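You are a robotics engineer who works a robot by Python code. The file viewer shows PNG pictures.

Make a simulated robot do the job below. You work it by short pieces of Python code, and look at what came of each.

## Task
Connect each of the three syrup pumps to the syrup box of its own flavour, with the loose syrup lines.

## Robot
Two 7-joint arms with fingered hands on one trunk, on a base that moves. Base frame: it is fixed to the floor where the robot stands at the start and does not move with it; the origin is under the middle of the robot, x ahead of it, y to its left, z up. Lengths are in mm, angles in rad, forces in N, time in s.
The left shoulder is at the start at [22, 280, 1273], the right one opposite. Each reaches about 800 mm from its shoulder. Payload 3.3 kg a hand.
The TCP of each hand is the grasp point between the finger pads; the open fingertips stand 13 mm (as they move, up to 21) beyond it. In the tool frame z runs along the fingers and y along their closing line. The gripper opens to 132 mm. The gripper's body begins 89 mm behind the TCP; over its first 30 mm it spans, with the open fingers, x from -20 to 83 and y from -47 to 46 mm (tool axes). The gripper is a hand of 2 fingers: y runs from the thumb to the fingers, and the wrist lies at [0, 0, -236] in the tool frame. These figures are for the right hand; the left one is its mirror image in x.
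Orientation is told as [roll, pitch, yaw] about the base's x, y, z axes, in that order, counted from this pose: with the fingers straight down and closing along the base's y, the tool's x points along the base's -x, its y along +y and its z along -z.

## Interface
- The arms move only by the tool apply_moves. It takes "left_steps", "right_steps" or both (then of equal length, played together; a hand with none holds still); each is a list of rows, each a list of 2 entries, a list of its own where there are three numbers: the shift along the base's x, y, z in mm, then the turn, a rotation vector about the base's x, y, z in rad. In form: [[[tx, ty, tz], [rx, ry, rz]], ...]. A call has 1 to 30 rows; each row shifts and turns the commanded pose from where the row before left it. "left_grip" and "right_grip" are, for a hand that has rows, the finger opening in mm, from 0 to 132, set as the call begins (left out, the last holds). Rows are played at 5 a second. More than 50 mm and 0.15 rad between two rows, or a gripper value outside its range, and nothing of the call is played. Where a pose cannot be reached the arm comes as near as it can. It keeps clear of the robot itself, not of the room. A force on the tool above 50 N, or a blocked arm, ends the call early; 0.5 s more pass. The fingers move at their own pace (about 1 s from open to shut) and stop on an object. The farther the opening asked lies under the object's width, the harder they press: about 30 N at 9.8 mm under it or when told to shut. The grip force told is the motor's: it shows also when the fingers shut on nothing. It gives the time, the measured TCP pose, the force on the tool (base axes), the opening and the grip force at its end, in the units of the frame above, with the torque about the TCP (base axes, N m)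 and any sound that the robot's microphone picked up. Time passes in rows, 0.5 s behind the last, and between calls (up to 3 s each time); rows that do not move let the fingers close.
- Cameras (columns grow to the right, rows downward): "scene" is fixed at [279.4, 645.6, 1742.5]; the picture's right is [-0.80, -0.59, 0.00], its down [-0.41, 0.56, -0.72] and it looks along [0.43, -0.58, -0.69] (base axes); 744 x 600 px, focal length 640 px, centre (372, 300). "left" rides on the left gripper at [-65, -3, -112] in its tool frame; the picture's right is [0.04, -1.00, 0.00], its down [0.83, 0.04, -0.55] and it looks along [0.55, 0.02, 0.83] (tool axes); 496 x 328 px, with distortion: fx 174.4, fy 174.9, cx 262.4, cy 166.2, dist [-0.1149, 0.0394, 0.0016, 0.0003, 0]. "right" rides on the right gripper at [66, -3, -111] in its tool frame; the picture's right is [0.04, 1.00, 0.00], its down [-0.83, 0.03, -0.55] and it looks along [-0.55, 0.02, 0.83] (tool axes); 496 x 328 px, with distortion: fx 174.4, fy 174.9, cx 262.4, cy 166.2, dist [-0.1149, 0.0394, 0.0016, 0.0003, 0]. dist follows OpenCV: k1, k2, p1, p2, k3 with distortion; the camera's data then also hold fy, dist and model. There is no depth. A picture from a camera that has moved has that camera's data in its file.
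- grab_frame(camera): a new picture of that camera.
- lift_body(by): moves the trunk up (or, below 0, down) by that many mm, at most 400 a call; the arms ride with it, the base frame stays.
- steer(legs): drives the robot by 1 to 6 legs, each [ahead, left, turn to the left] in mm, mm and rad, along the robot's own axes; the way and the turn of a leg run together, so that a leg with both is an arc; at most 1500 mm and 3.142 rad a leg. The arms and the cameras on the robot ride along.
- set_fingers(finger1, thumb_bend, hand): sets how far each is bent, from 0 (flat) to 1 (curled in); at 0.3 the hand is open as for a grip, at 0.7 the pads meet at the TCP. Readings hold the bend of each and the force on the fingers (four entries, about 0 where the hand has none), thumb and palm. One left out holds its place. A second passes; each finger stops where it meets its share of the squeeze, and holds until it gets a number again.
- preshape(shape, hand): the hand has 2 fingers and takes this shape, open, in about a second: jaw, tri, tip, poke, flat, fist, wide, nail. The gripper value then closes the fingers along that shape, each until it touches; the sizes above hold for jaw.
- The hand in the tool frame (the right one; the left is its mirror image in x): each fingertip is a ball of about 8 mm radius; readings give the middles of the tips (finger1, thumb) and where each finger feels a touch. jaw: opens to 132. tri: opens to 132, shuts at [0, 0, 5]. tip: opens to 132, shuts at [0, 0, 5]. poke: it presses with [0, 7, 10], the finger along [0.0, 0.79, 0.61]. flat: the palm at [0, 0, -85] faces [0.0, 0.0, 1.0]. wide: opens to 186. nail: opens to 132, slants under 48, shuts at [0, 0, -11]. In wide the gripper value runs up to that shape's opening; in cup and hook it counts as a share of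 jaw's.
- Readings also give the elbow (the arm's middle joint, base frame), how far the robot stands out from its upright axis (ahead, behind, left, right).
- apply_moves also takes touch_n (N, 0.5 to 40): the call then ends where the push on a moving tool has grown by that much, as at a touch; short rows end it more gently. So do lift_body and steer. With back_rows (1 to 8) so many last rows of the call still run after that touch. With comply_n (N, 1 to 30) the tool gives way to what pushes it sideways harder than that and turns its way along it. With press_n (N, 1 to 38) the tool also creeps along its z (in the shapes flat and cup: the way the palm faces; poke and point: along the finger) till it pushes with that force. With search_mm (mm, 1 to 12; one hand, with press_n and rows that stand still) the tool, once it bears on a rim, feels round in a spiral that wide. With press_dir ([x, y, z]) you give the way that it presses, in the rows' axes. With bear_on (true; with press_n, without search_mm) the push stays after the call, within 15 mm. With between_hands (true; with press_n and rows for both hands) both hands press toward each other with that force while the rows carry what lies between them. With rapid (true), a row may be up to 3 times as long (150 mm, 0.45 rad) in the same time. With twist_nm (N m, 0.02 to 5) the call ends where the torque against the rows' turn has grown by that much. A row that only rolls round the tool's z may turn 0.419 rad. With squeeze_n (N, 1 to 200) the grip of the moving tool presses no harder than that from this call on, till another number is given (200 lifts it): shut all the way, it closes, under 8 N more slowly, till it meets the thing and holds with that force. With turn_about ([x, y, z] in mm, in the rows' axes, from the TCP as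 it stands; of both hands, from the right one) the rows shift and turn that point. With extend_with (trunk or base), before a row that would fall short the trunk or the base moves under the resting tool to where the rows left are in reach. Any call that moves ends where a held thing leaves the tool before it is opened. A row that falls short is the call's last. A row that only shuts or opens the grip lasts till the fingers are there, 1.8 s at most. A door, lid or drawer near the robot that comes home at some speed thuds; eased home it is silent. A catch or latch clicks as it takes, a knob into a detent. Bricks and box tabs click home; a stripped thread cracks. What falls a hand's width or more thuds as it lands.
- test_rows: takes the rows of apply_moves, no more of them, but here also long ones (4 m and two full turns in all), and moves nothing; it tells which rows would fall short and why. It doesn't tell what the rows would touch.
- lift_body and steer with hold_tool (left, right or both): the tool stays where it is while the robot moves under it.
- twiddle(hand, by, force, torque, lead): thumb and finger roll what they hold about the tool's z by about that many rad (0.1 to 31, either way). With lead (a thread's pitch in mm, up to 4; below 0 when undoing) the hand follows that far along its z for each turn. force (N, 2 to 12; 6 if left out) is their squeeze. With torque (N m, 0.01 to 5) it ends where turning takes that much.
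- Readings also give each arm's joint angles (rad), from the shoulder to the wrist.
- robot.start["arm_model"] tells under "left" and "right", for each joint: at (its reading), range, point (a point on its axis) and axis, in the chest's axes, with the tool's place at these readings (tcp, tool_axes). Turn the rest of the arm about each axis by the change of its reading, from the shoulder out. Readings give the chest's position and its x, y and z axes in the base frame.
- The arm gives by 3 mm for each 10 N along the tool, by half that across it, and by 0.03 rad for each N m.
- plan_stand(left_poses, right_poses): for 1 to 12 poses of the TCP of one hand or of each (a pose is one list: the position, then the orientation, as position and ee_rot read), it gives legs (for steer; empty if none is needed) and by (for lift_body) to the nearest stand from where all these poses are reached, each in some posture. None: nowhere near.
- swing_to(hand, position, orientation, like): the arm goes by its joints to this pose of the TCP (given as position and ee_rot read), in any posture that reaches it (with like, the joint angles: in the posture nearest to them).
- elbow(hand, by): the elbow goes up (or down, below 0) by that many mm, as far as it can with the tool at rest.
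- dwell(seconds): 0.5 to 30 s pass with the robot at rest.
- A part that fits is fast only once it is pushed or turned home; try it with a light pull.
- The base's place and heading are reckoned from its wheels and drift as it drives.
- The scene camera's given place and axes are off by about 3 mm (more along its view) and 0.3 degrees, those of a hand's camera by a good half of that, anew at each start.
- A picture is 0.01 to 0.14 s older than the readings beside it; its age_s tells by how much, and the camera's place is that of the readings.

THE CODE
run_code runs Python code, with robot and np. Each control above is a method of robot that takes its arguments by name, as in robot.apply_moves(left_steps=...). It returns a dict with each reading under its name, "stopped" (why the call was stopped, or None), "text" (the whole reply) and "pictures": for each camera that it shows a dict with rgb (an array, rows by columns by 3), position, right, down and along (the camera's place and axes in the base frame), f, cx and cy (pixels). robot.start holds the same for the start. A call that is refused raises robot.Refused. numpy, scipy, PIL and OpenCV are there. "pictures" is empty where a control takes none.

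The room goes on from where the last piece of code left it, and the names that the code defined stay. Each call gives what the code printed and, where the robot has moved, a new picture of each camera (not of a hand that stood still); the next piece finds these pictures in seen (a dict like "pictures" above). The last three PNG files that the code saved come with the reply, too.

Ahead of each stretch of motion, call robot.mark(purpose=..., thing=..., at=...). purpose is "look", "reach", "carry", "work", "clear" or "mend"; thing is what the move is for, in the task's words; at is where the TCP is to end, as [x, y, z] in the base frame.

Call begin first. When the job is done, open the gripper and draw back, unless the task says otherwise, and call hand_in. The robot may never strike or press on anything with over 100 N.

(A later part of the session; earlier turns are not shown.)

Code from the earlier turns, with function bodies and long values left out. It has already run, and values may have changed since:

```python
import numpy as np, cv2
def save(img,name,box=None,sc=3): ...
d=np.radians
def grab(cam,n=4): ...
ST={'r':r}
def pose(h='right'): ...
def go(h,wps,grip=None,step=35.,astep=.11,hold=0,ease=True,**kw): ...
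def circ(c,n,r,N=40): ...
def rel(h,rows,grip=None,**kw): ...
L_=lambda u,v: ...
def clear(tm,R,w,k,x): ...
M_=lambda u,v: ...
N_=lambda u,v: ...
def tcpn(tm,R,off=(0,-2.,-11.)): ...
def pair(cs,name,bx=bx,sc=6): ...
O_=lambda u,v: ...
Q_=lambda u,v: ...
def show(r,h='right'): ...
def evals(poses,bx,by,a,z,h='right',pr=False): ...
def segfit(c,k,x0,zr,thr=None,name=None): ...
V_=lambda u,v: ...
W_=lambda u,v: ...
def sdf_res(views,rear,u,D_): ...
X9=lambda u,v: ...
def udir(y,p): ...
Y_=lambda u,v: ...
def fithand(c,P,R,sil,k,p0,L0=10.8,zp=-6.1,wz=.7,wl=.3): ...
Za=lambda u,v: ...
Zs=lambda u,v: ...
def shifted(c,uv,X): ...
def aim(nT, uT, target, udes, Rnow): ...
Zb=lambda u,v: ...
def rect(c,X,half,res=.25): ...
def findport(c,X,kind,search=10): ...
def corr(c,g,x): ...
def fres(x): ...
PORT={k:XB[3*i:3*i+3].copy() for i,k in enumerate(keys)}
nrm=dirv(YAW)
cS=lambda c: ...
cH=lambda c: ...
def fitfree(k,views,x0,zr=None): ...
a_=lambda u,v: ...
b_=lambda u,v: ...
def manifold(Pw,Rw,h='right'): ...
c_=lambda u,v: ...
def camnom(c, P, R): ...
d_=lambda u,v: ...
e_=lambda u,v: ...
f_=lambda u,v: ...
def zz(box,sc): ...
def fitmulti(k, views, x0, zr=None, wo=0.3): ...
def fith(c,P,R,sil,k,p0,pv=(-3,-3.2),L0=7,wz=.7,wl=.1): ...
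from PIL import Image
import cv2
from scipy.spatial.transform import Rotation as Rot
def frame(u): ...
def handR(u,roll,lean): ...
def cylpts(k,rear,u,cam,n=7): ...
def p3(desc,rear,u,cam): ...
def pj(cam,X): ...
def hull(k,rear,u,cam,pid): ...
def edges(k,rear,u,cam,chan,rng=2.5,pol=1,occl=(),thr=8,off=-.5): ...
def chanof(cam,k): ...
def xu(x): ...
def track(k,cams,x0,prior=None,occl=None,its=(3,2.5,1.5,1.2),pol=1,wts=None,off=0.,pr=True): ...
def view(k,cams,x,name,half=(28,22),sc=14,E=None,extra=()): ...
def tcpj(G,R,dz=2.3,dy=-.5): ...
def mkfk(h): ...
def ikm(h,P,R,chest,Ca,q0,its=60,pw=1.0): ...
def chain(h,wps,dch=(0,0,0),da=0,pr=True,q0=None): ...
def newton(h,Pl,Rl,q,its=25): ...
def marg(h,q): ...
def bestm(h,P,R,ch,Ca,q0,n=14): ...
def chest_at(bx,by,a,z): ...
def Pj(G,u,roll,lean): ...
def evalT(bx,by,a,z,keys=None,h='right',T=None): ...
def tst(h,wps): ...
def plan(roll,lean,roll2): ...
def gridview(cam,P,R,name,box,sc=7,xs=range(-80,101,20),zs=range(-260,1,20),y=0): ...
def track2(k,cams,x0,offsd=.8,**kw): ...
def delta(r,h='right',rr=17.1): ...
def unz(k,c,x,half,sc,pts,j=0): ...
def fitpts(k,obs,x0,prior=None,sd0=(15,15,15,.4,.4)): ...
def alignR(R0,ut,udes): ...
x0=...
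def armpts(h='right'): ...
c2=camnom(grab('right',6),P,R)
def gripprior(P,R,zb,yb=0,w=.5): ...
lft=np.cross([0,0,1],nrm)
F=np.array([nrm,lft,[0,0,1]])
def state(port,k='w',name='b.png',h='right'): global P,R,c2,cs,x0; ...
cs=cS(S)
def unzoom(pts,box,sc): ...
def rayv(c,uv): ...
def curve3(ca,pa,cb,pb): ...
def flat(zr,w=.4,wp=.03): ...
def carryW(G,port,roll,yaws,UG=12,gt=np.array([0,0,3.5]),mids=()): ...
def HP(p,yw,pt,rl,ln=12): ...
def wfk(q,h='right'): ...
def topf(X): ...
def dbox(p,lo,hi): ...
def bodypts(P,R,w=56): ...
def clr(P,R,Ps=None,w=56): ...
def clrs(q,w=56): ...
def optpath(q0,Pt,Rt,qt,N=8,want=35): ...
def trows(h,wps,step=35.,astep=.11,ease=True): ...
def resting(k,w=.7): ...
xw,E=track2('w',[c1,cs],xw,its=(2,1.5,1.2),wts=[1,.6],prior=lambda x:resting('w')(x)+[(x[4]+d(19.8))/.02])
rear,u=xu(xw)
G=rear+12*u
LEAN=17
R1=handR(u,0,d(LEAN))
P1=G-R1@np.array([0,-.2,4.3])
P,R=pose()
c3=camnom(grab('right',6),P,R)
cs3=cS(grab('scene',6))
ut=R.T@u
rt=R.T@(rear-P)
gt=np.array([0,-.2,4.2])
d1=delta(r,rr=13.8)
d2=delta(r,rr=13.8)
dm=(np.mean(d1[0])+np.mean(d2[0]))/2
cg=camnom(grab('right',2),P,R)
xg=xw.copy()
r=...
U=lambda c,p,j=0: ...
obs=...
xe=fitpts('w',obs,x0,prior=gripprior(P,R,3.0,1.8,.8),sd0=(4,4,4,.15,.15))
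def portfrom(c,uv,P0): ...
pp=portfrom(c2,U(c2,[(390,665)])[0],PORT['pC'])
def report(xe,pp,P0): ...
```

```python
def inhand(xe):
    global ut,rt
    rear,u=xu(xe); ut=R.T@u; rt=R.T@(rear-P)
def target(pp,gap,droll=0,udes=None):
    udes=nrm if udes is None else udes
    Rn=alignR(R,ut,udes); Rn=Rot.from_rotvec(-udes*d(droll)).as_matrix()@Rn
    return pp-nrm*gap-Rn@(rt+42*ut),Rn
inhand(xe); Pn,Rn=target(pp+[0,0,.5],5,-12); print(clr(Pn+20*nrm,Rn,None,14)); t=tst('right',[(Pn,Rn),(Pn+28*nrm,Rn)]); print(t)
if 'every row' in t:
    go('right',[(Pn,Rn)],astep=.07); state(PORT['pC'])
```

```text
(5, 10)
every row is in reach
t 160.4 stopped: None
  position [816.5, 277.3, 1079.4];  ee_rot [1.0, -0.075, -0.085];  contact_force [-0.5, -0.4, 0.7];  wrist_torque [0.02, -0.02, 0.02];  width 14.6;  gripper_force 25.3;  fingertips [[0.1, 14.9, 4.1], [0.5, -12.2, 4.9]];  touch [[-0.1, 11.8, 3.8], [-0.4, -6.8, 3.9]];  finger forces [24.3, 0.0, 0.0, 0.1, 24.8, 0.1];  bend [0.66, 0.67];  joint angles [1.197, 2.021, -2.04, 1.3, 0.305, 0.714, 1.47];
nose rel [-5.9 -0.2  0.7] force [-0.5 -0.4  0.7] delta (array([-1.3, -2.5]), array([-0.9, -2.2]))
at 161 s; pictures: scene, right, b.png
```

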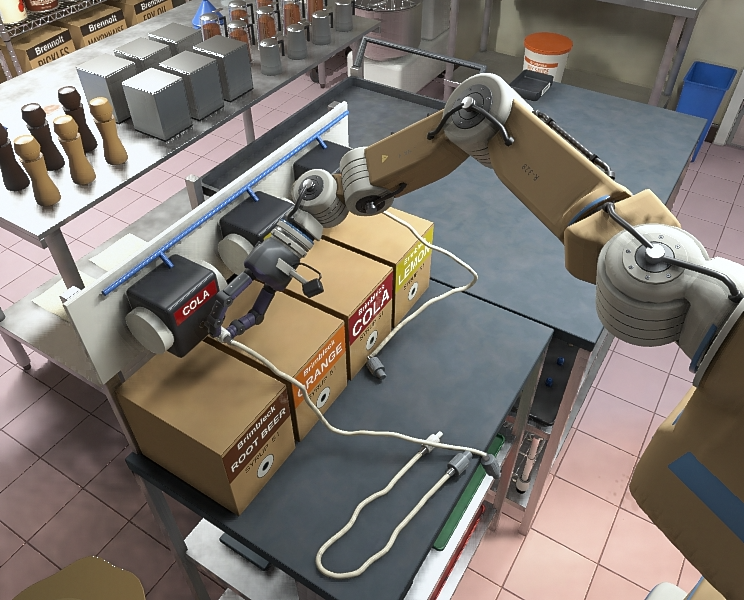

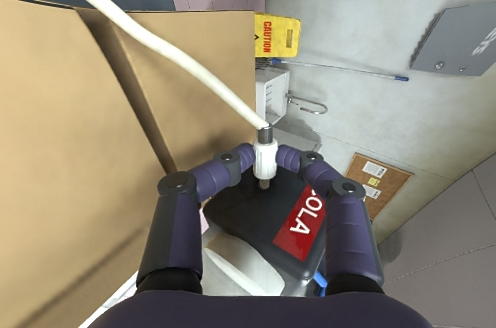

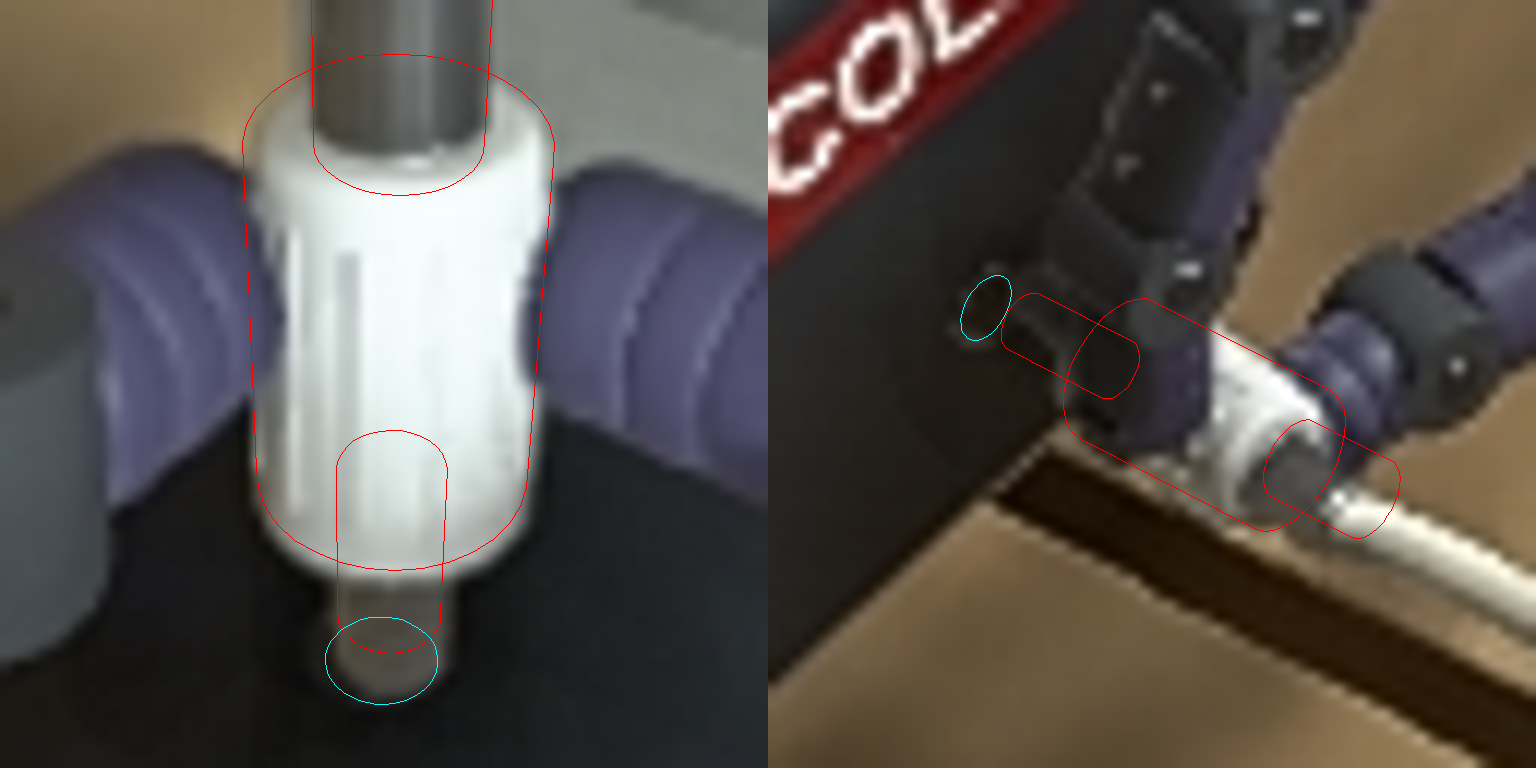

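```python
def bright(c,g=.55):
    c=dict(c); c['rgb']=255*(np.clip(c['rgb'],0,255)/255.)**g; return c
c5=camnom(grab('right',4),P,R); cs5=cS(grab('scene',4))
view('w',[bright(c5),bright(cs5)],x0,'b.png',half=(32,32),sc=12,extra=[circ(PORT['pC'],nrm,4.2)])
save(cs5['rgb'],'s.png',(190,300,540,600),4)
```

```text
at 161 s; pictures: b.png, s.png
```

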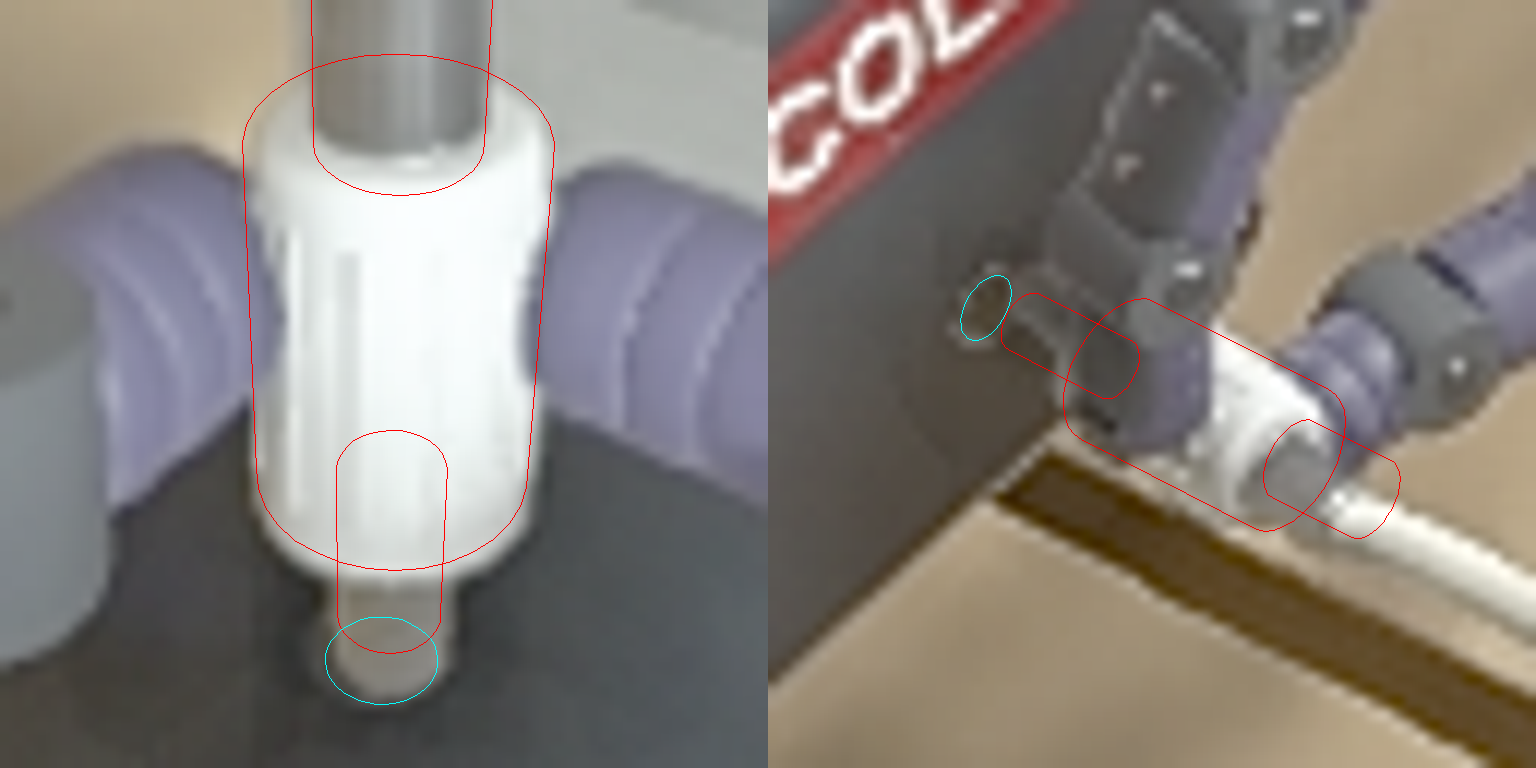

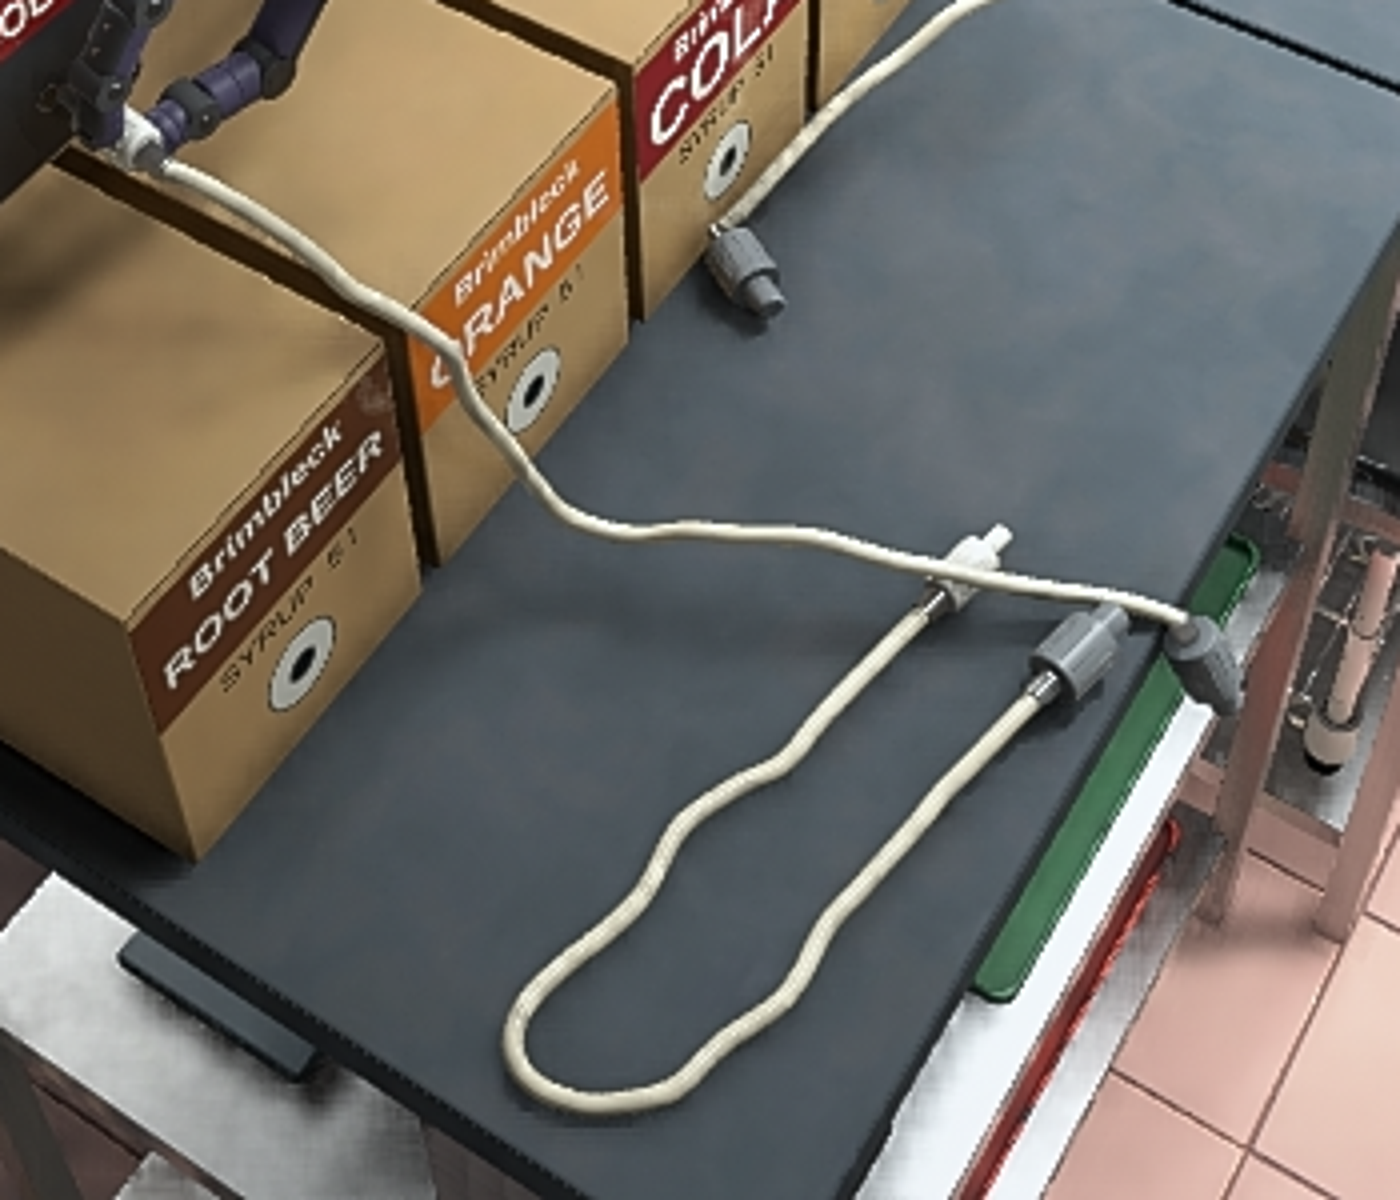

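```python
U=lambda c,p,j=0:unz('w',c,x0,(32,32),12,p,j)
obs=[(c5,0,U(c5,[(258,150),(250,480),(555,150),(540,490),(310,568),(480,570)]),1),(c5,1,U(c5,[(330,620),(455,620),(392,700)]),1),(c5,2,U(c5,[(398,158),(306,80),(490,80)]),1),
 (cs5,1,U(cs5,[(1015,278),(1012,310),(1050,345)],1),.4),(cs5,0,U(cs5,[(1260,345),(1322,410),(1235,515)],1),.3)]
xe=fitpts('w',obs,x0,prior=gripprior(P,R,2.6,1.8,.8),sd0=(4,4,4,.3,.3))
pp=PORT['pC']+[0,0,0.]
report(xe,pp,PORT['pC'])
view('w',[bright(c5),bright(cs5)],xe,'b.png',half=(32,32),sc=12,extra=[circ(pp,nrm,4.2),circ(pp,nrm,5.2)])
```

```text
rear [ 804.8  281.1 1078.1] yaw,pitch [-3.   5.4] sd [0.6 0.6 0.3 1.1 0.8] res px [ 0.8 -0.7  0.1 -0.4 -0.4 -0.2 -1.  -0.5  0.2  0.6 -0.9 -0.1 -0.4 -0.4 -0.5 -0.1  0.2  0.3 -0.   0.1]
port off [0. 0. 0.] nose rel [-6.45 -4.53  3.93] dir [-7.69  5.42] u_tool [-1.    0.03  0.02] rear tool [12.09  1.15  2.53]
at 161 s; pictures: b.png
```

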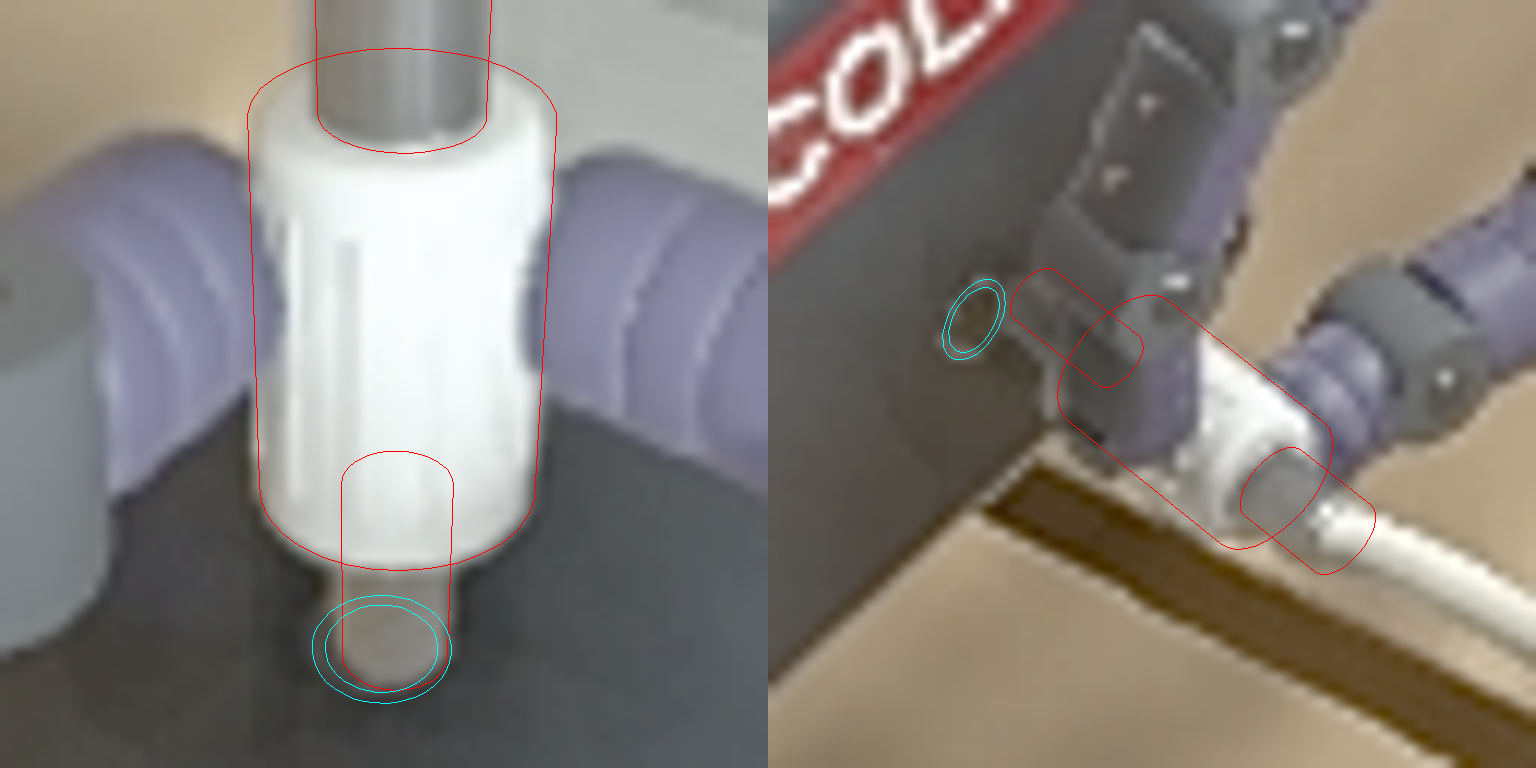

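```python
def stretch(c,lo,hi):
    c=dict(c); c['rgb']=np.clip((c['rgb'].astype(float)-lo)/(hi-lo)*255,0,255); return c
c5=camnom(grab('right',24),P,R); cs5=cS(grab('scene',16))
print(c5['rgb'].dtype, c5['rgb'][190:196,255:270].mean())
xv=xe.copy(); xv[:3]+=22*xu(xe)[1]
ims=[]
for c in (c5,cs5):
    m=pj(c,PORT['pC'])[0]; bx=(int(m[0])-16,int(m[1])-16,int(m[0])+16,int(m[1])+16)
    im=np.array(Image.fromarray(stretch(c,10,75)['rgb'].astype(np.uint8)).crop(bx).resize((768,768),Image.BICUBIC))
    for rr in(5.2,): cv2.polylines(im,[((pj(c,circ(PORT['pC'],nrm,rr))-bx[:2]+.5)*24).astype(np.int32)],True,(0,255,255),1)
    cv2.polylines(im,[((hull('w',*xu(xe),c,1).reshape(-1,2)-bx[:2]+.5)*24).astype(np.int32)],True,(255,0,0),1)
    ims.append(im)
Image.fromarray(np.hstack(ims)).save('b.png')
```

```text
uint8 20.659259259259258
at 161 s; pictures: b.png
```

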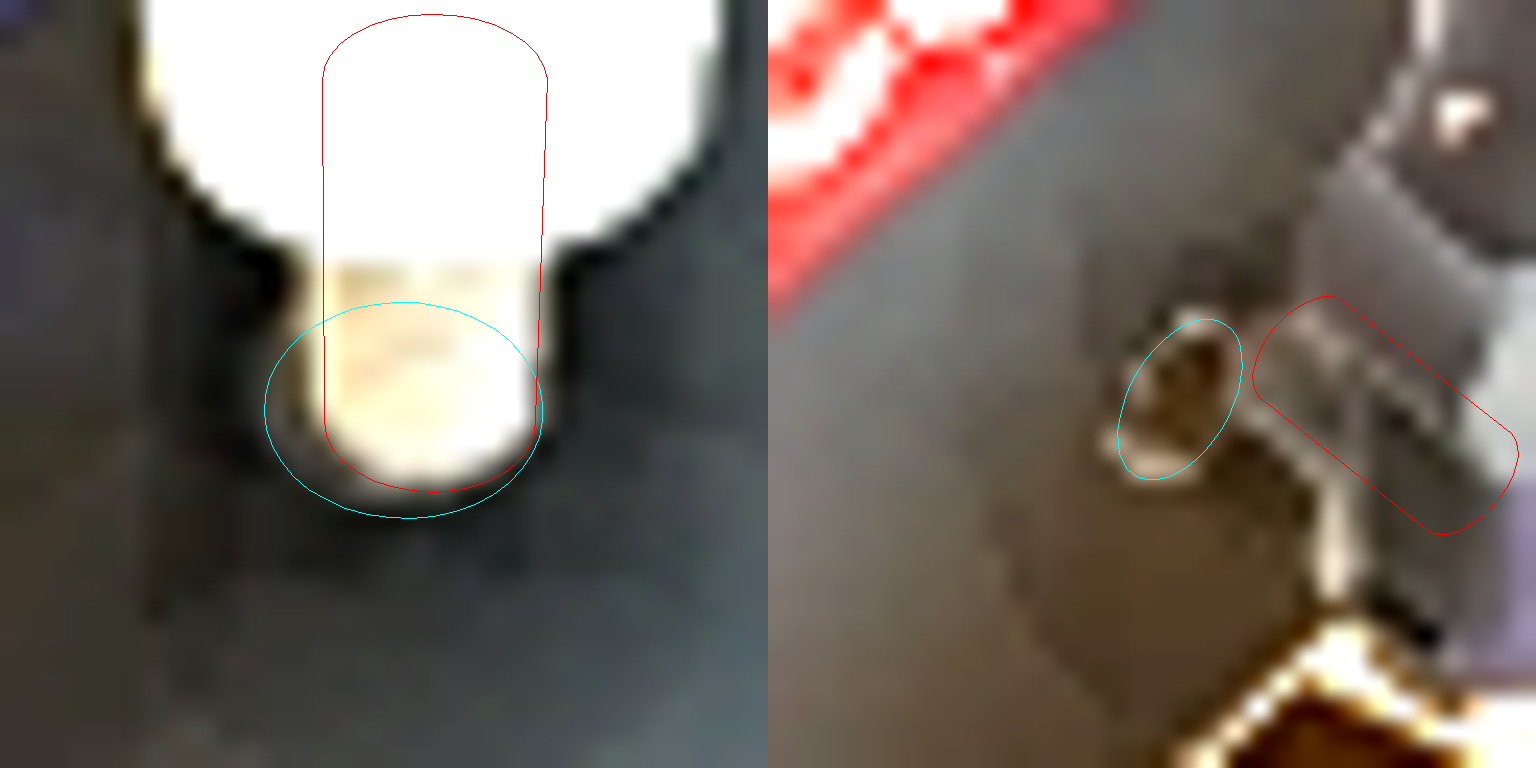

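```python
rear,u=xu(xe); N=rear+42*u
def Jc(c,X): return np.column_stack([(pj(c,X+e)[0]-pj(c,X-e)[0])/2 for e in np.eye(3)])
A=np.vstack([Jc(c5,N),.6*Jc(cs5,N)]); b=np.r_[np.array([-3,11])/24,.6*np.array([-17,19])/24]
dN=np.linalg.lstsq(np.vstack([A,.25*np.eye(3)]),np.r_[b,0,0,0],rcond=None)[0]; print(F@dN, A@dN-b)
relN=N+dN-PORT['pC']; print('nose rel',F@relN)
```

```text
[ 0.98  0.34 -0.35] [-0.02 -0.16  0.04 -0.44]
nose rel [-5.47 -4.19  3.58]
at 161 s; pictures: none, as the robot has not moved
```

```python
inhand(xe); rt=rt+R.T@dN
robot.mark(purpose='work',thing='white plug into the cola pump',at=(P+21*nrm).tolist())
lat=-(relN-nrm*(relN@nrm))
r=rel('right',[((lat*.6).tolist(),[0,0,0]),((lat*.4+nrm*1.5).tolist(),[0,0,0])]+[((nrm*2.).tolist(),[0,0,0])]*5,touch_n=2.5)
state(PORT['pC'])
def closeup(port,k='w',lo=10,hi=110,name='c.png',hw=16):
    ims=[]
    for c in (c2,cs):
        m=pj(c,port)[0]; bx=(int(m[0])-hw,int(m[1])-hw,int(m[0])+hw,int(m[1])+hw); sc=768/(2*hw)
        im=np.array(Image.fromarray(stretch(c,lo,hi)['rgb'].astype(np.uint8)).crop(bx).resize((768,768),Image.BICUBIC))
        cv2.polylines(im,[((pj(c,circ(port,nrm,5.2 if k=='w' else 7))-bx[:2]+.5)*sc).astype(np.int32)],True,(0,255,255),1)
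        cv2.polylines(im,[((hull(k,*xu(x0),c,1).reshape(-1,2)-bx[:2]+.5)*sc).astype(np.int32)],True,(255,0,0),1)
        ims.append(im)
    Image.fromarray(np.hstack(ims)).save(name)
closeup(PORT['pC'])
```

```text
t 162.6 stopped: stopped in row 7 (right hand): the force on the tool changed by as much as was asked; the commanded pose now lies on the row's line, as far along as the tool got
  position [825.0, 283.0, 1075.7];  ee_rot [1.0, -0.075, -0.085];  contact_force [-1.2, -0.4, 0.4];  wrist_torque [0.01, 0.0, 0.04];  width 14.0;  gripper_force 25.8;  fingertips [[0.1, 14.9, 4.1], [0.3, -12.8, 4.2]];  touch [[-0.3, 9.6, 4.3], [-0.4, -6.8, 3.8]];  finger forces [23.5, 0.1, 0.1, 0.0, 23.4, 0.1];  bend [0.66, 0.67];  joint angles [1.23, 1.988, -2.063, 1.248, 0.304, 0.73, 1.477];
nose rel [ 3.5  0.8 -0.1] force [-1.2 -0.3  0.4] delta (array([ 0.5, -0.9]), array([-1. , -1.6]))
at 163 s; pictures: scene, right, b.png, c.png
```

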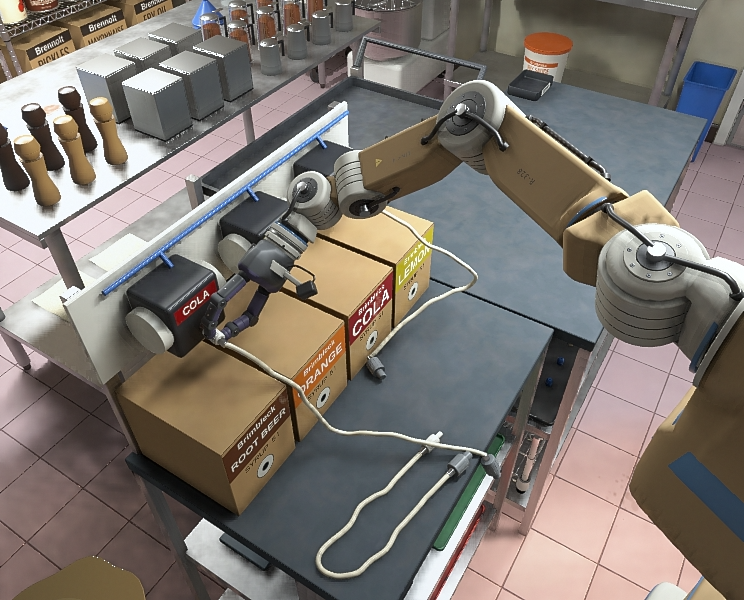

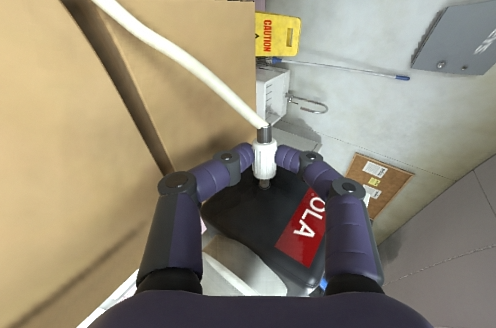

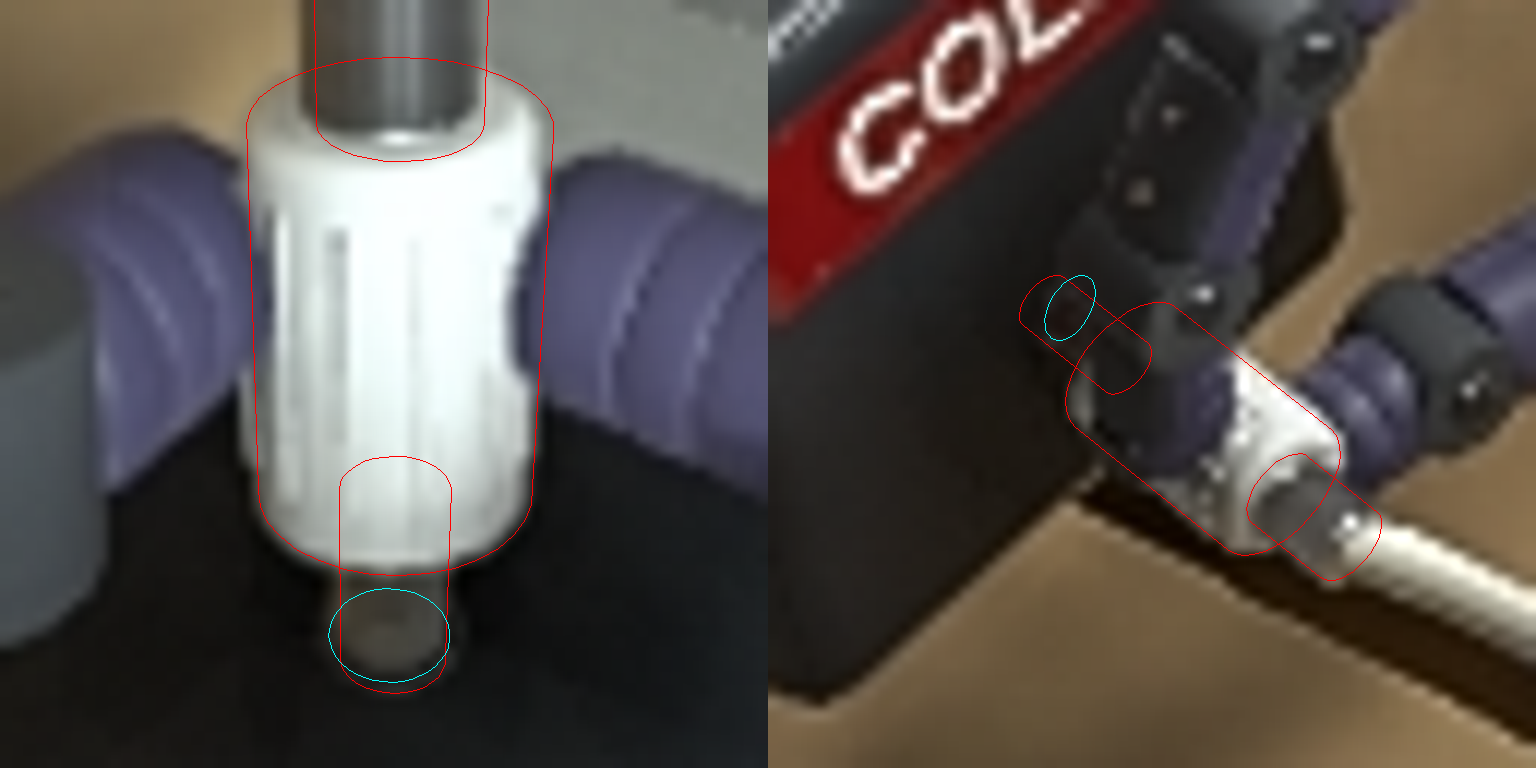

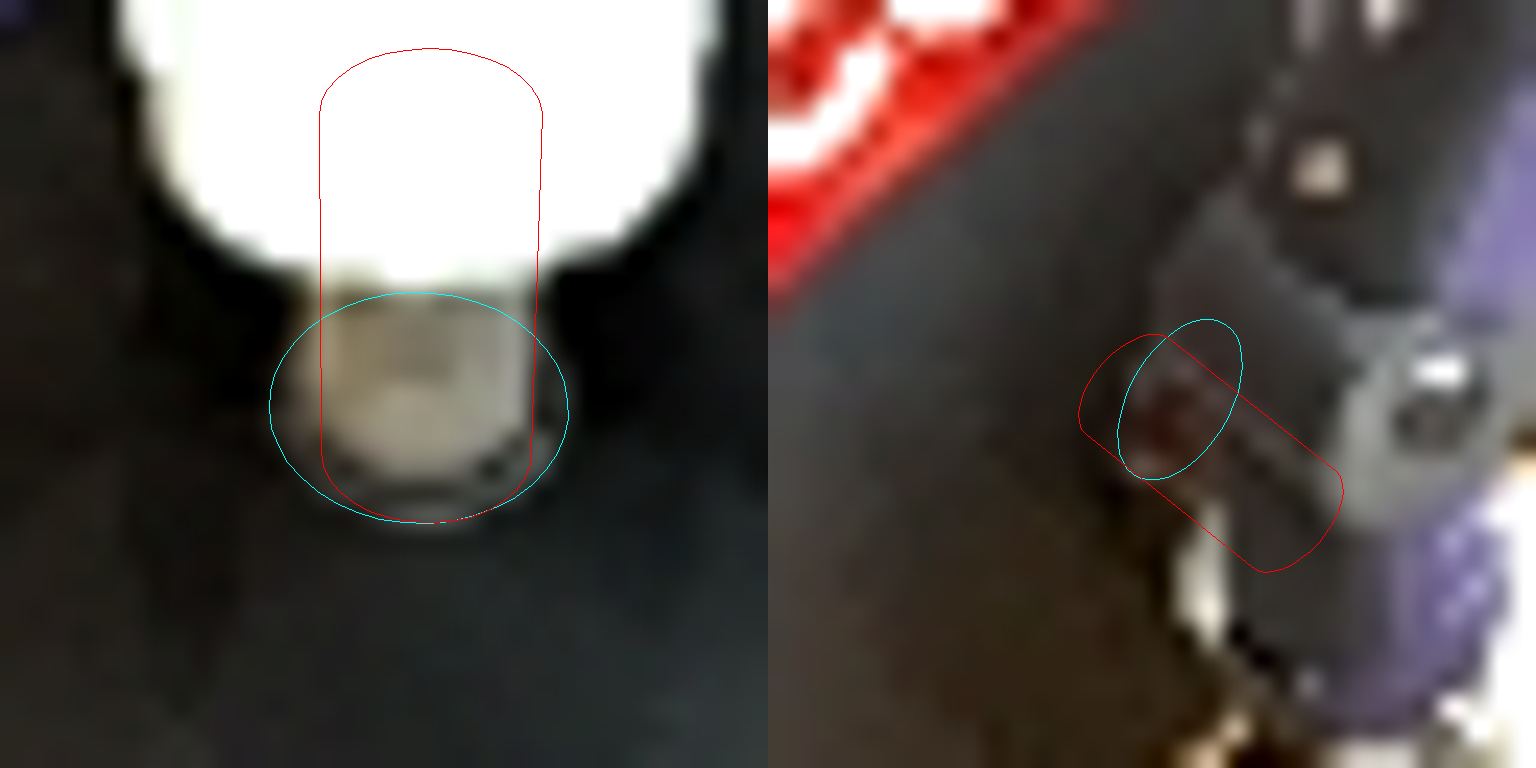

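```python
Gp=P+R@np.array([0,1.2,3.6]); off=Gp-PORT['pC']; lat=-(off-nrm*(off@nrm)); print(F@off)
r=rel('right',[((lat/4).tolist(),[0,0,0])]*4+[([0,0,0],[0,0,0])],press_n=3,press_dir=nrm.tolist())
state(PORT['pC']); print(F@(P+R@np.array([0,1.2,3.6])-PORT['pC']))
```

```text
[-26.86   4.98  -3.38]
t 163.8 stopped: None
  position [824.5, 279.4, 1078.5];  ee_rot [0.998, -0.074, -0.083];  contact_force [-3.3, 0.9, -2.4];  wrist_torque [0.04, 0.02, 0.09];  width 13.7;  gripper_force 25.7;  fingertips [[0.4, 13.7, 4.0], [-0.1, -13.3, 5.3]];  touch [[0.1, 9.9, 3.9], [0.2, -8.2, 4.4]];  finger forces [22.7, 0.0, 0.1, 0.1, 23.6, 0.0];  bend [0.67, 0.67];  joint angles [1.227, 1.995, -2.056, 1.241, 0.302, 0.747, 1.478];
nose rel [ 2.7 -2.7  2.6] force [-3.2  1.2 -2.4] delta (array([-0.4, -2.4]), array([-1.1,  0.8]))
[-27.66   1.43  -0.58]
at 164 s; pictures: scene, right, b.png
```

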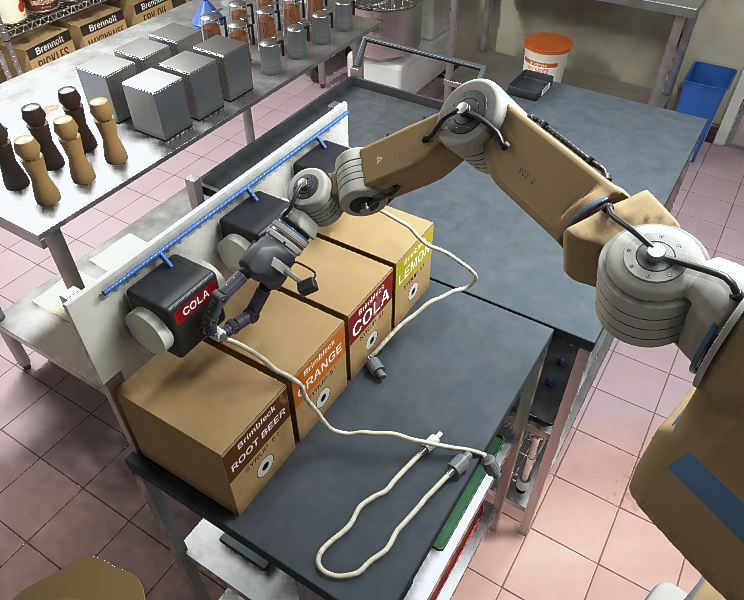

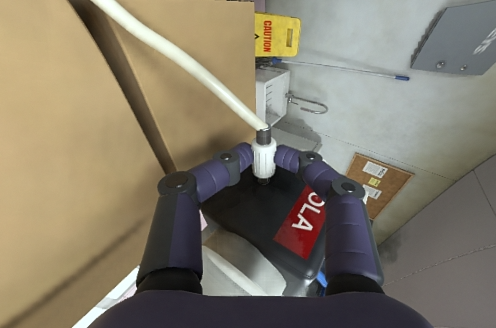

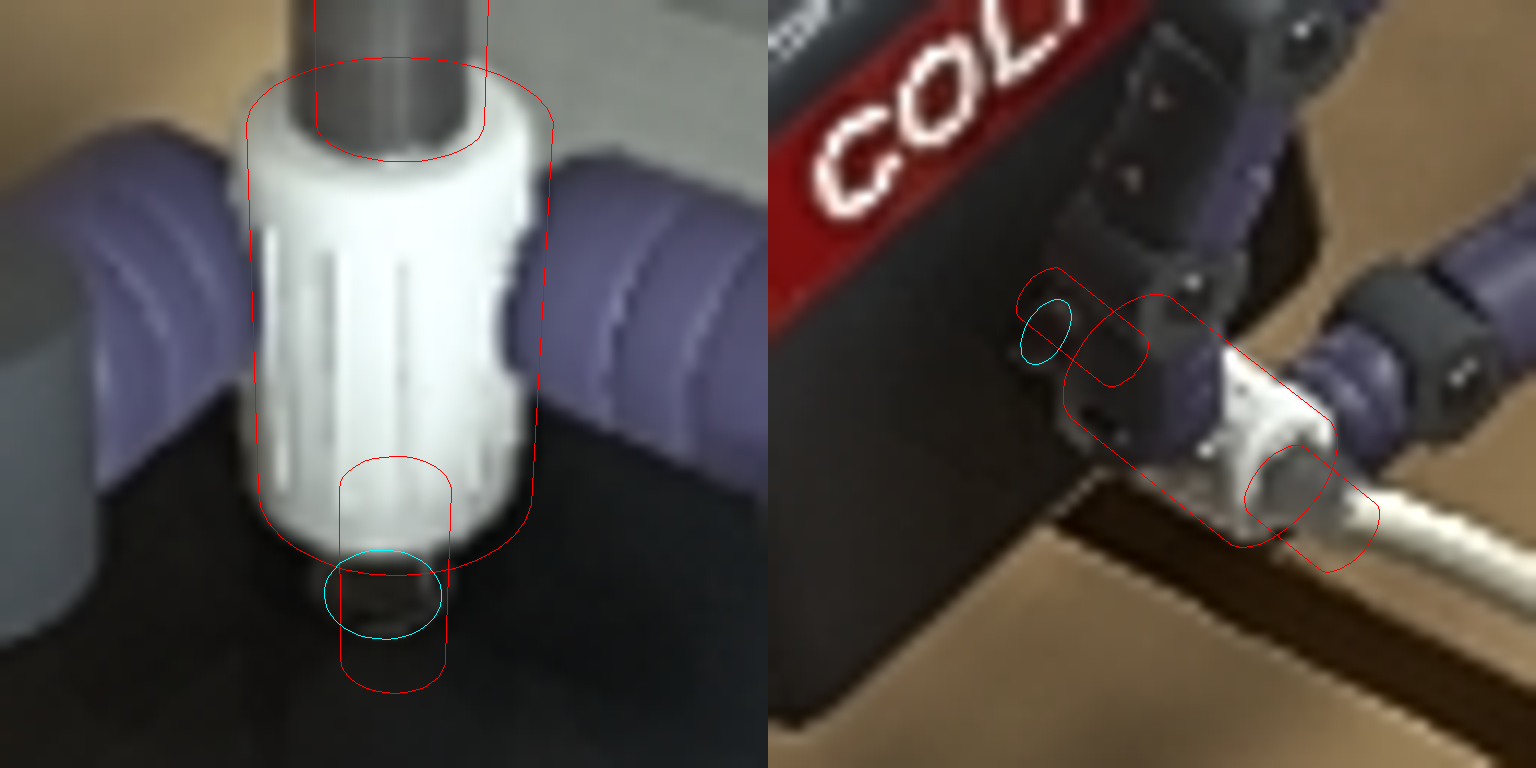

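```python
lat=-1.2*lft+np.array([0,0,.4])
r=rel('right',[((lat*.6+nrm*.5).tolist(),[0,0,0]),((lat*.4+nrm*1.5).tolist(),[0,0,0])]+[((nrm*2.5).tolist(),[0,0,0])]*7,touch_n=8)
state(PORT['pC']); print(F@(P+R@np.array([0,1.2,3.6])-PORT['pC']))
```

```text
t 165.8 stopped: stopped in row 7 (right hand): the force on the tool changed by as much as was asked; the commanded pose now lies on the row's line, as far along as the tool got
  position [832.8, 278.5, 1079.8];  ee_rot [0.998, -0.068, -0.078];  contact_force [-2.1, 1.8, -1.8];  wrist_torque [-0.02, 0.0, 0.09];  width 14.3;  gripper_force 26.0;  fingertips [[0.1, 15.1, 4.7], [0.2, -13.3, 4.4]];  touch [[0.2, 9.9, 4.1], [-0.2, -8.8, 3.9]];  finger forces [24.2, 0.0, 0.0, 0.1, 24.2, 0.0];  bend [0.67, 0.67];  joint angles [1.262, 1.97, -2.077, 1.176, 0.297, 0.789, 1.489];
nose rel [10.9 -4.1  3.8] force [-1.9  2.  -1.8] delta (array([-1.6, -1.5]), array([ 0.3, -1.2]))
[-19.49  -0.14   0.71]
at 166 s; pictures: scene, right, b.png
```

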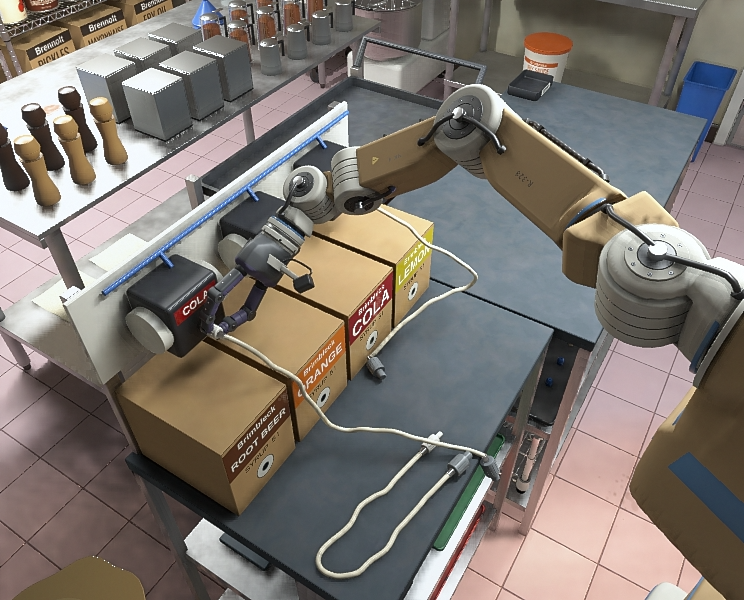

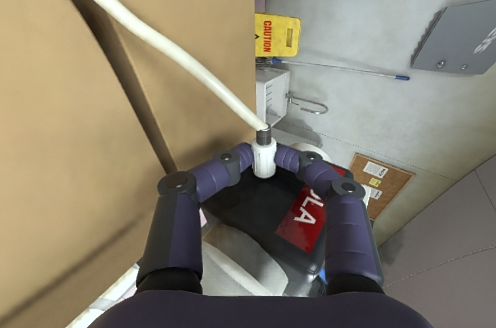

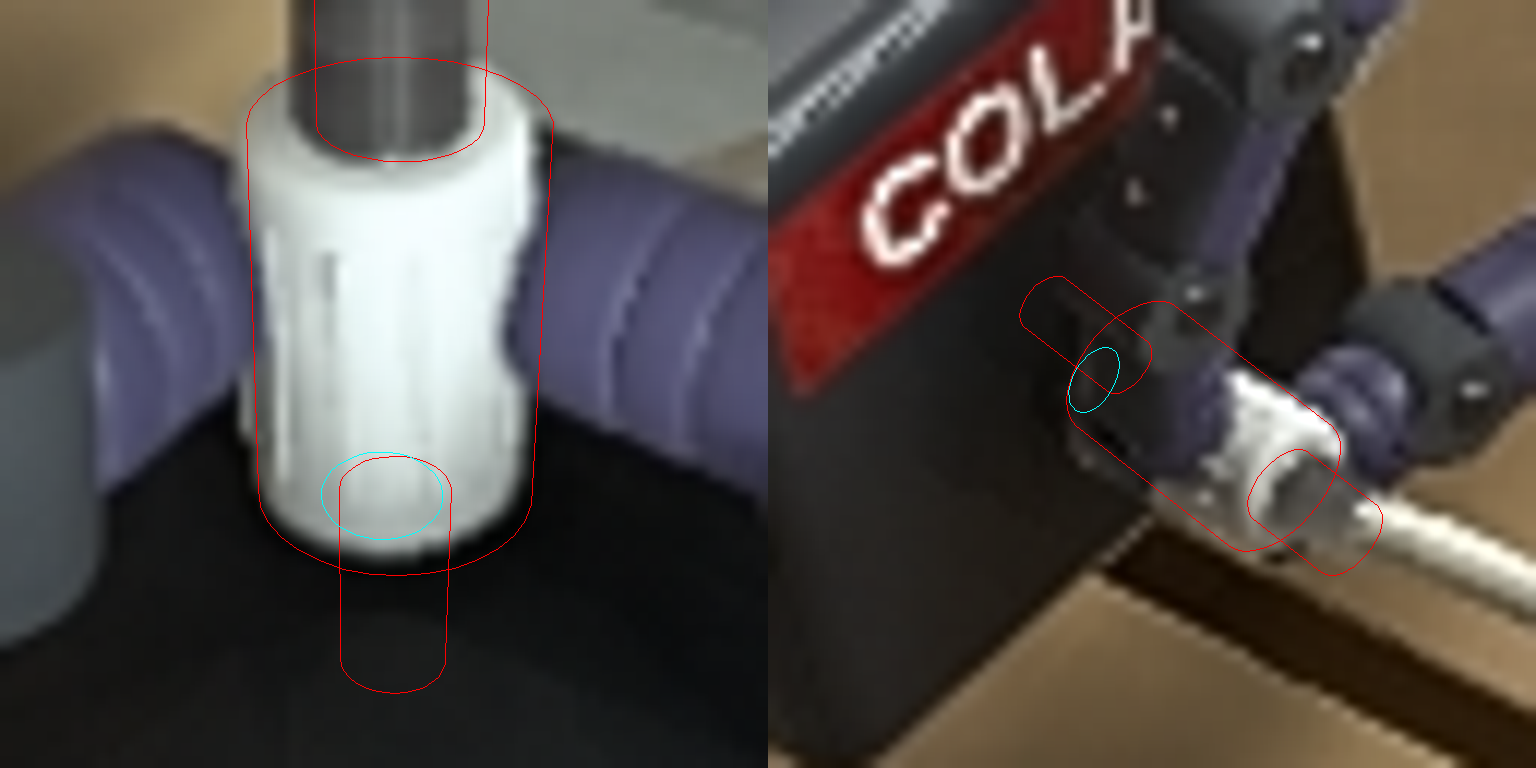

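```python
r=rel('right',[((nrm*2.6).tolist(),[0,0,0]) for i in range(5)],touch_n=20)
fn=np.array(r['right_contact_force'])@nrm
if 'snap' in r['text']:
    back=(-fn+4)*.46
    r=rel('right',[((-nrm*back/3).tolist(),[0,0,0]) for i in range(3)])
state(PORT['pC']); print(F@(P+R@np.array([0,1.2,3.6])-PORT['pC']))
```

```text
t 167.2 stopped: None
  position [837.3, 279.9, 1080.0];  ee_rot [1.001, -0.066, -0.075];  contact_force [-18.3, -0.7, -1.6];  wrist_torque [-0.01, 0.08, 0.08];  width 14.4;  gripper_force 26.3;  fingertips [[0.0, 13.8, 4.0], [0.2, -13.3, 4.4]];  touch [[0.3, 10.5, 4.5], [-0.1, -7.8, 3.9]];  finger forces [23.8, 0.0, 0.0, 0.1, 25.1, 0.1];  bend [0.67, 0.67];  joint angles [1.318, 1.941, -2.115, 1.103, 0.293, 0.831, 1.497];
  > heard: snap
t 168.3 stopped: None
  position [836.9, 280.7, 1079.2];  ee_rot [1.006, -0.073, -0.088];  contact_force [-0.4, 3.0, 0.7];  wrist_torque [0.0, 0.01, 0.07];  width 14.4;  gripper_force 26.0;  fingertips [[0.1, 15.4, 4.2], [0.2, -13.3, 4.4]];  touch [[-0.4, 9.9, 4.4], [-0.7, -7.2, 3.0]];  finger forces [25.3, 0.1, 0.2, 0.0, 23.7, 0.0];  bend [0.66, 0.67];  joint angles [1.279, 1.97, -2.087, 1.168, 0.297, 0.785, 1.487];
nose rel [15.1 -2.6  3.3] force [-0.2  3.   0.7] delta (array([ 0.5, -3.1]), array([-1.2, -2. ]))
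[-15.18   1.71   0.14]
at 168 s; pictures: scene, right, b.png
```

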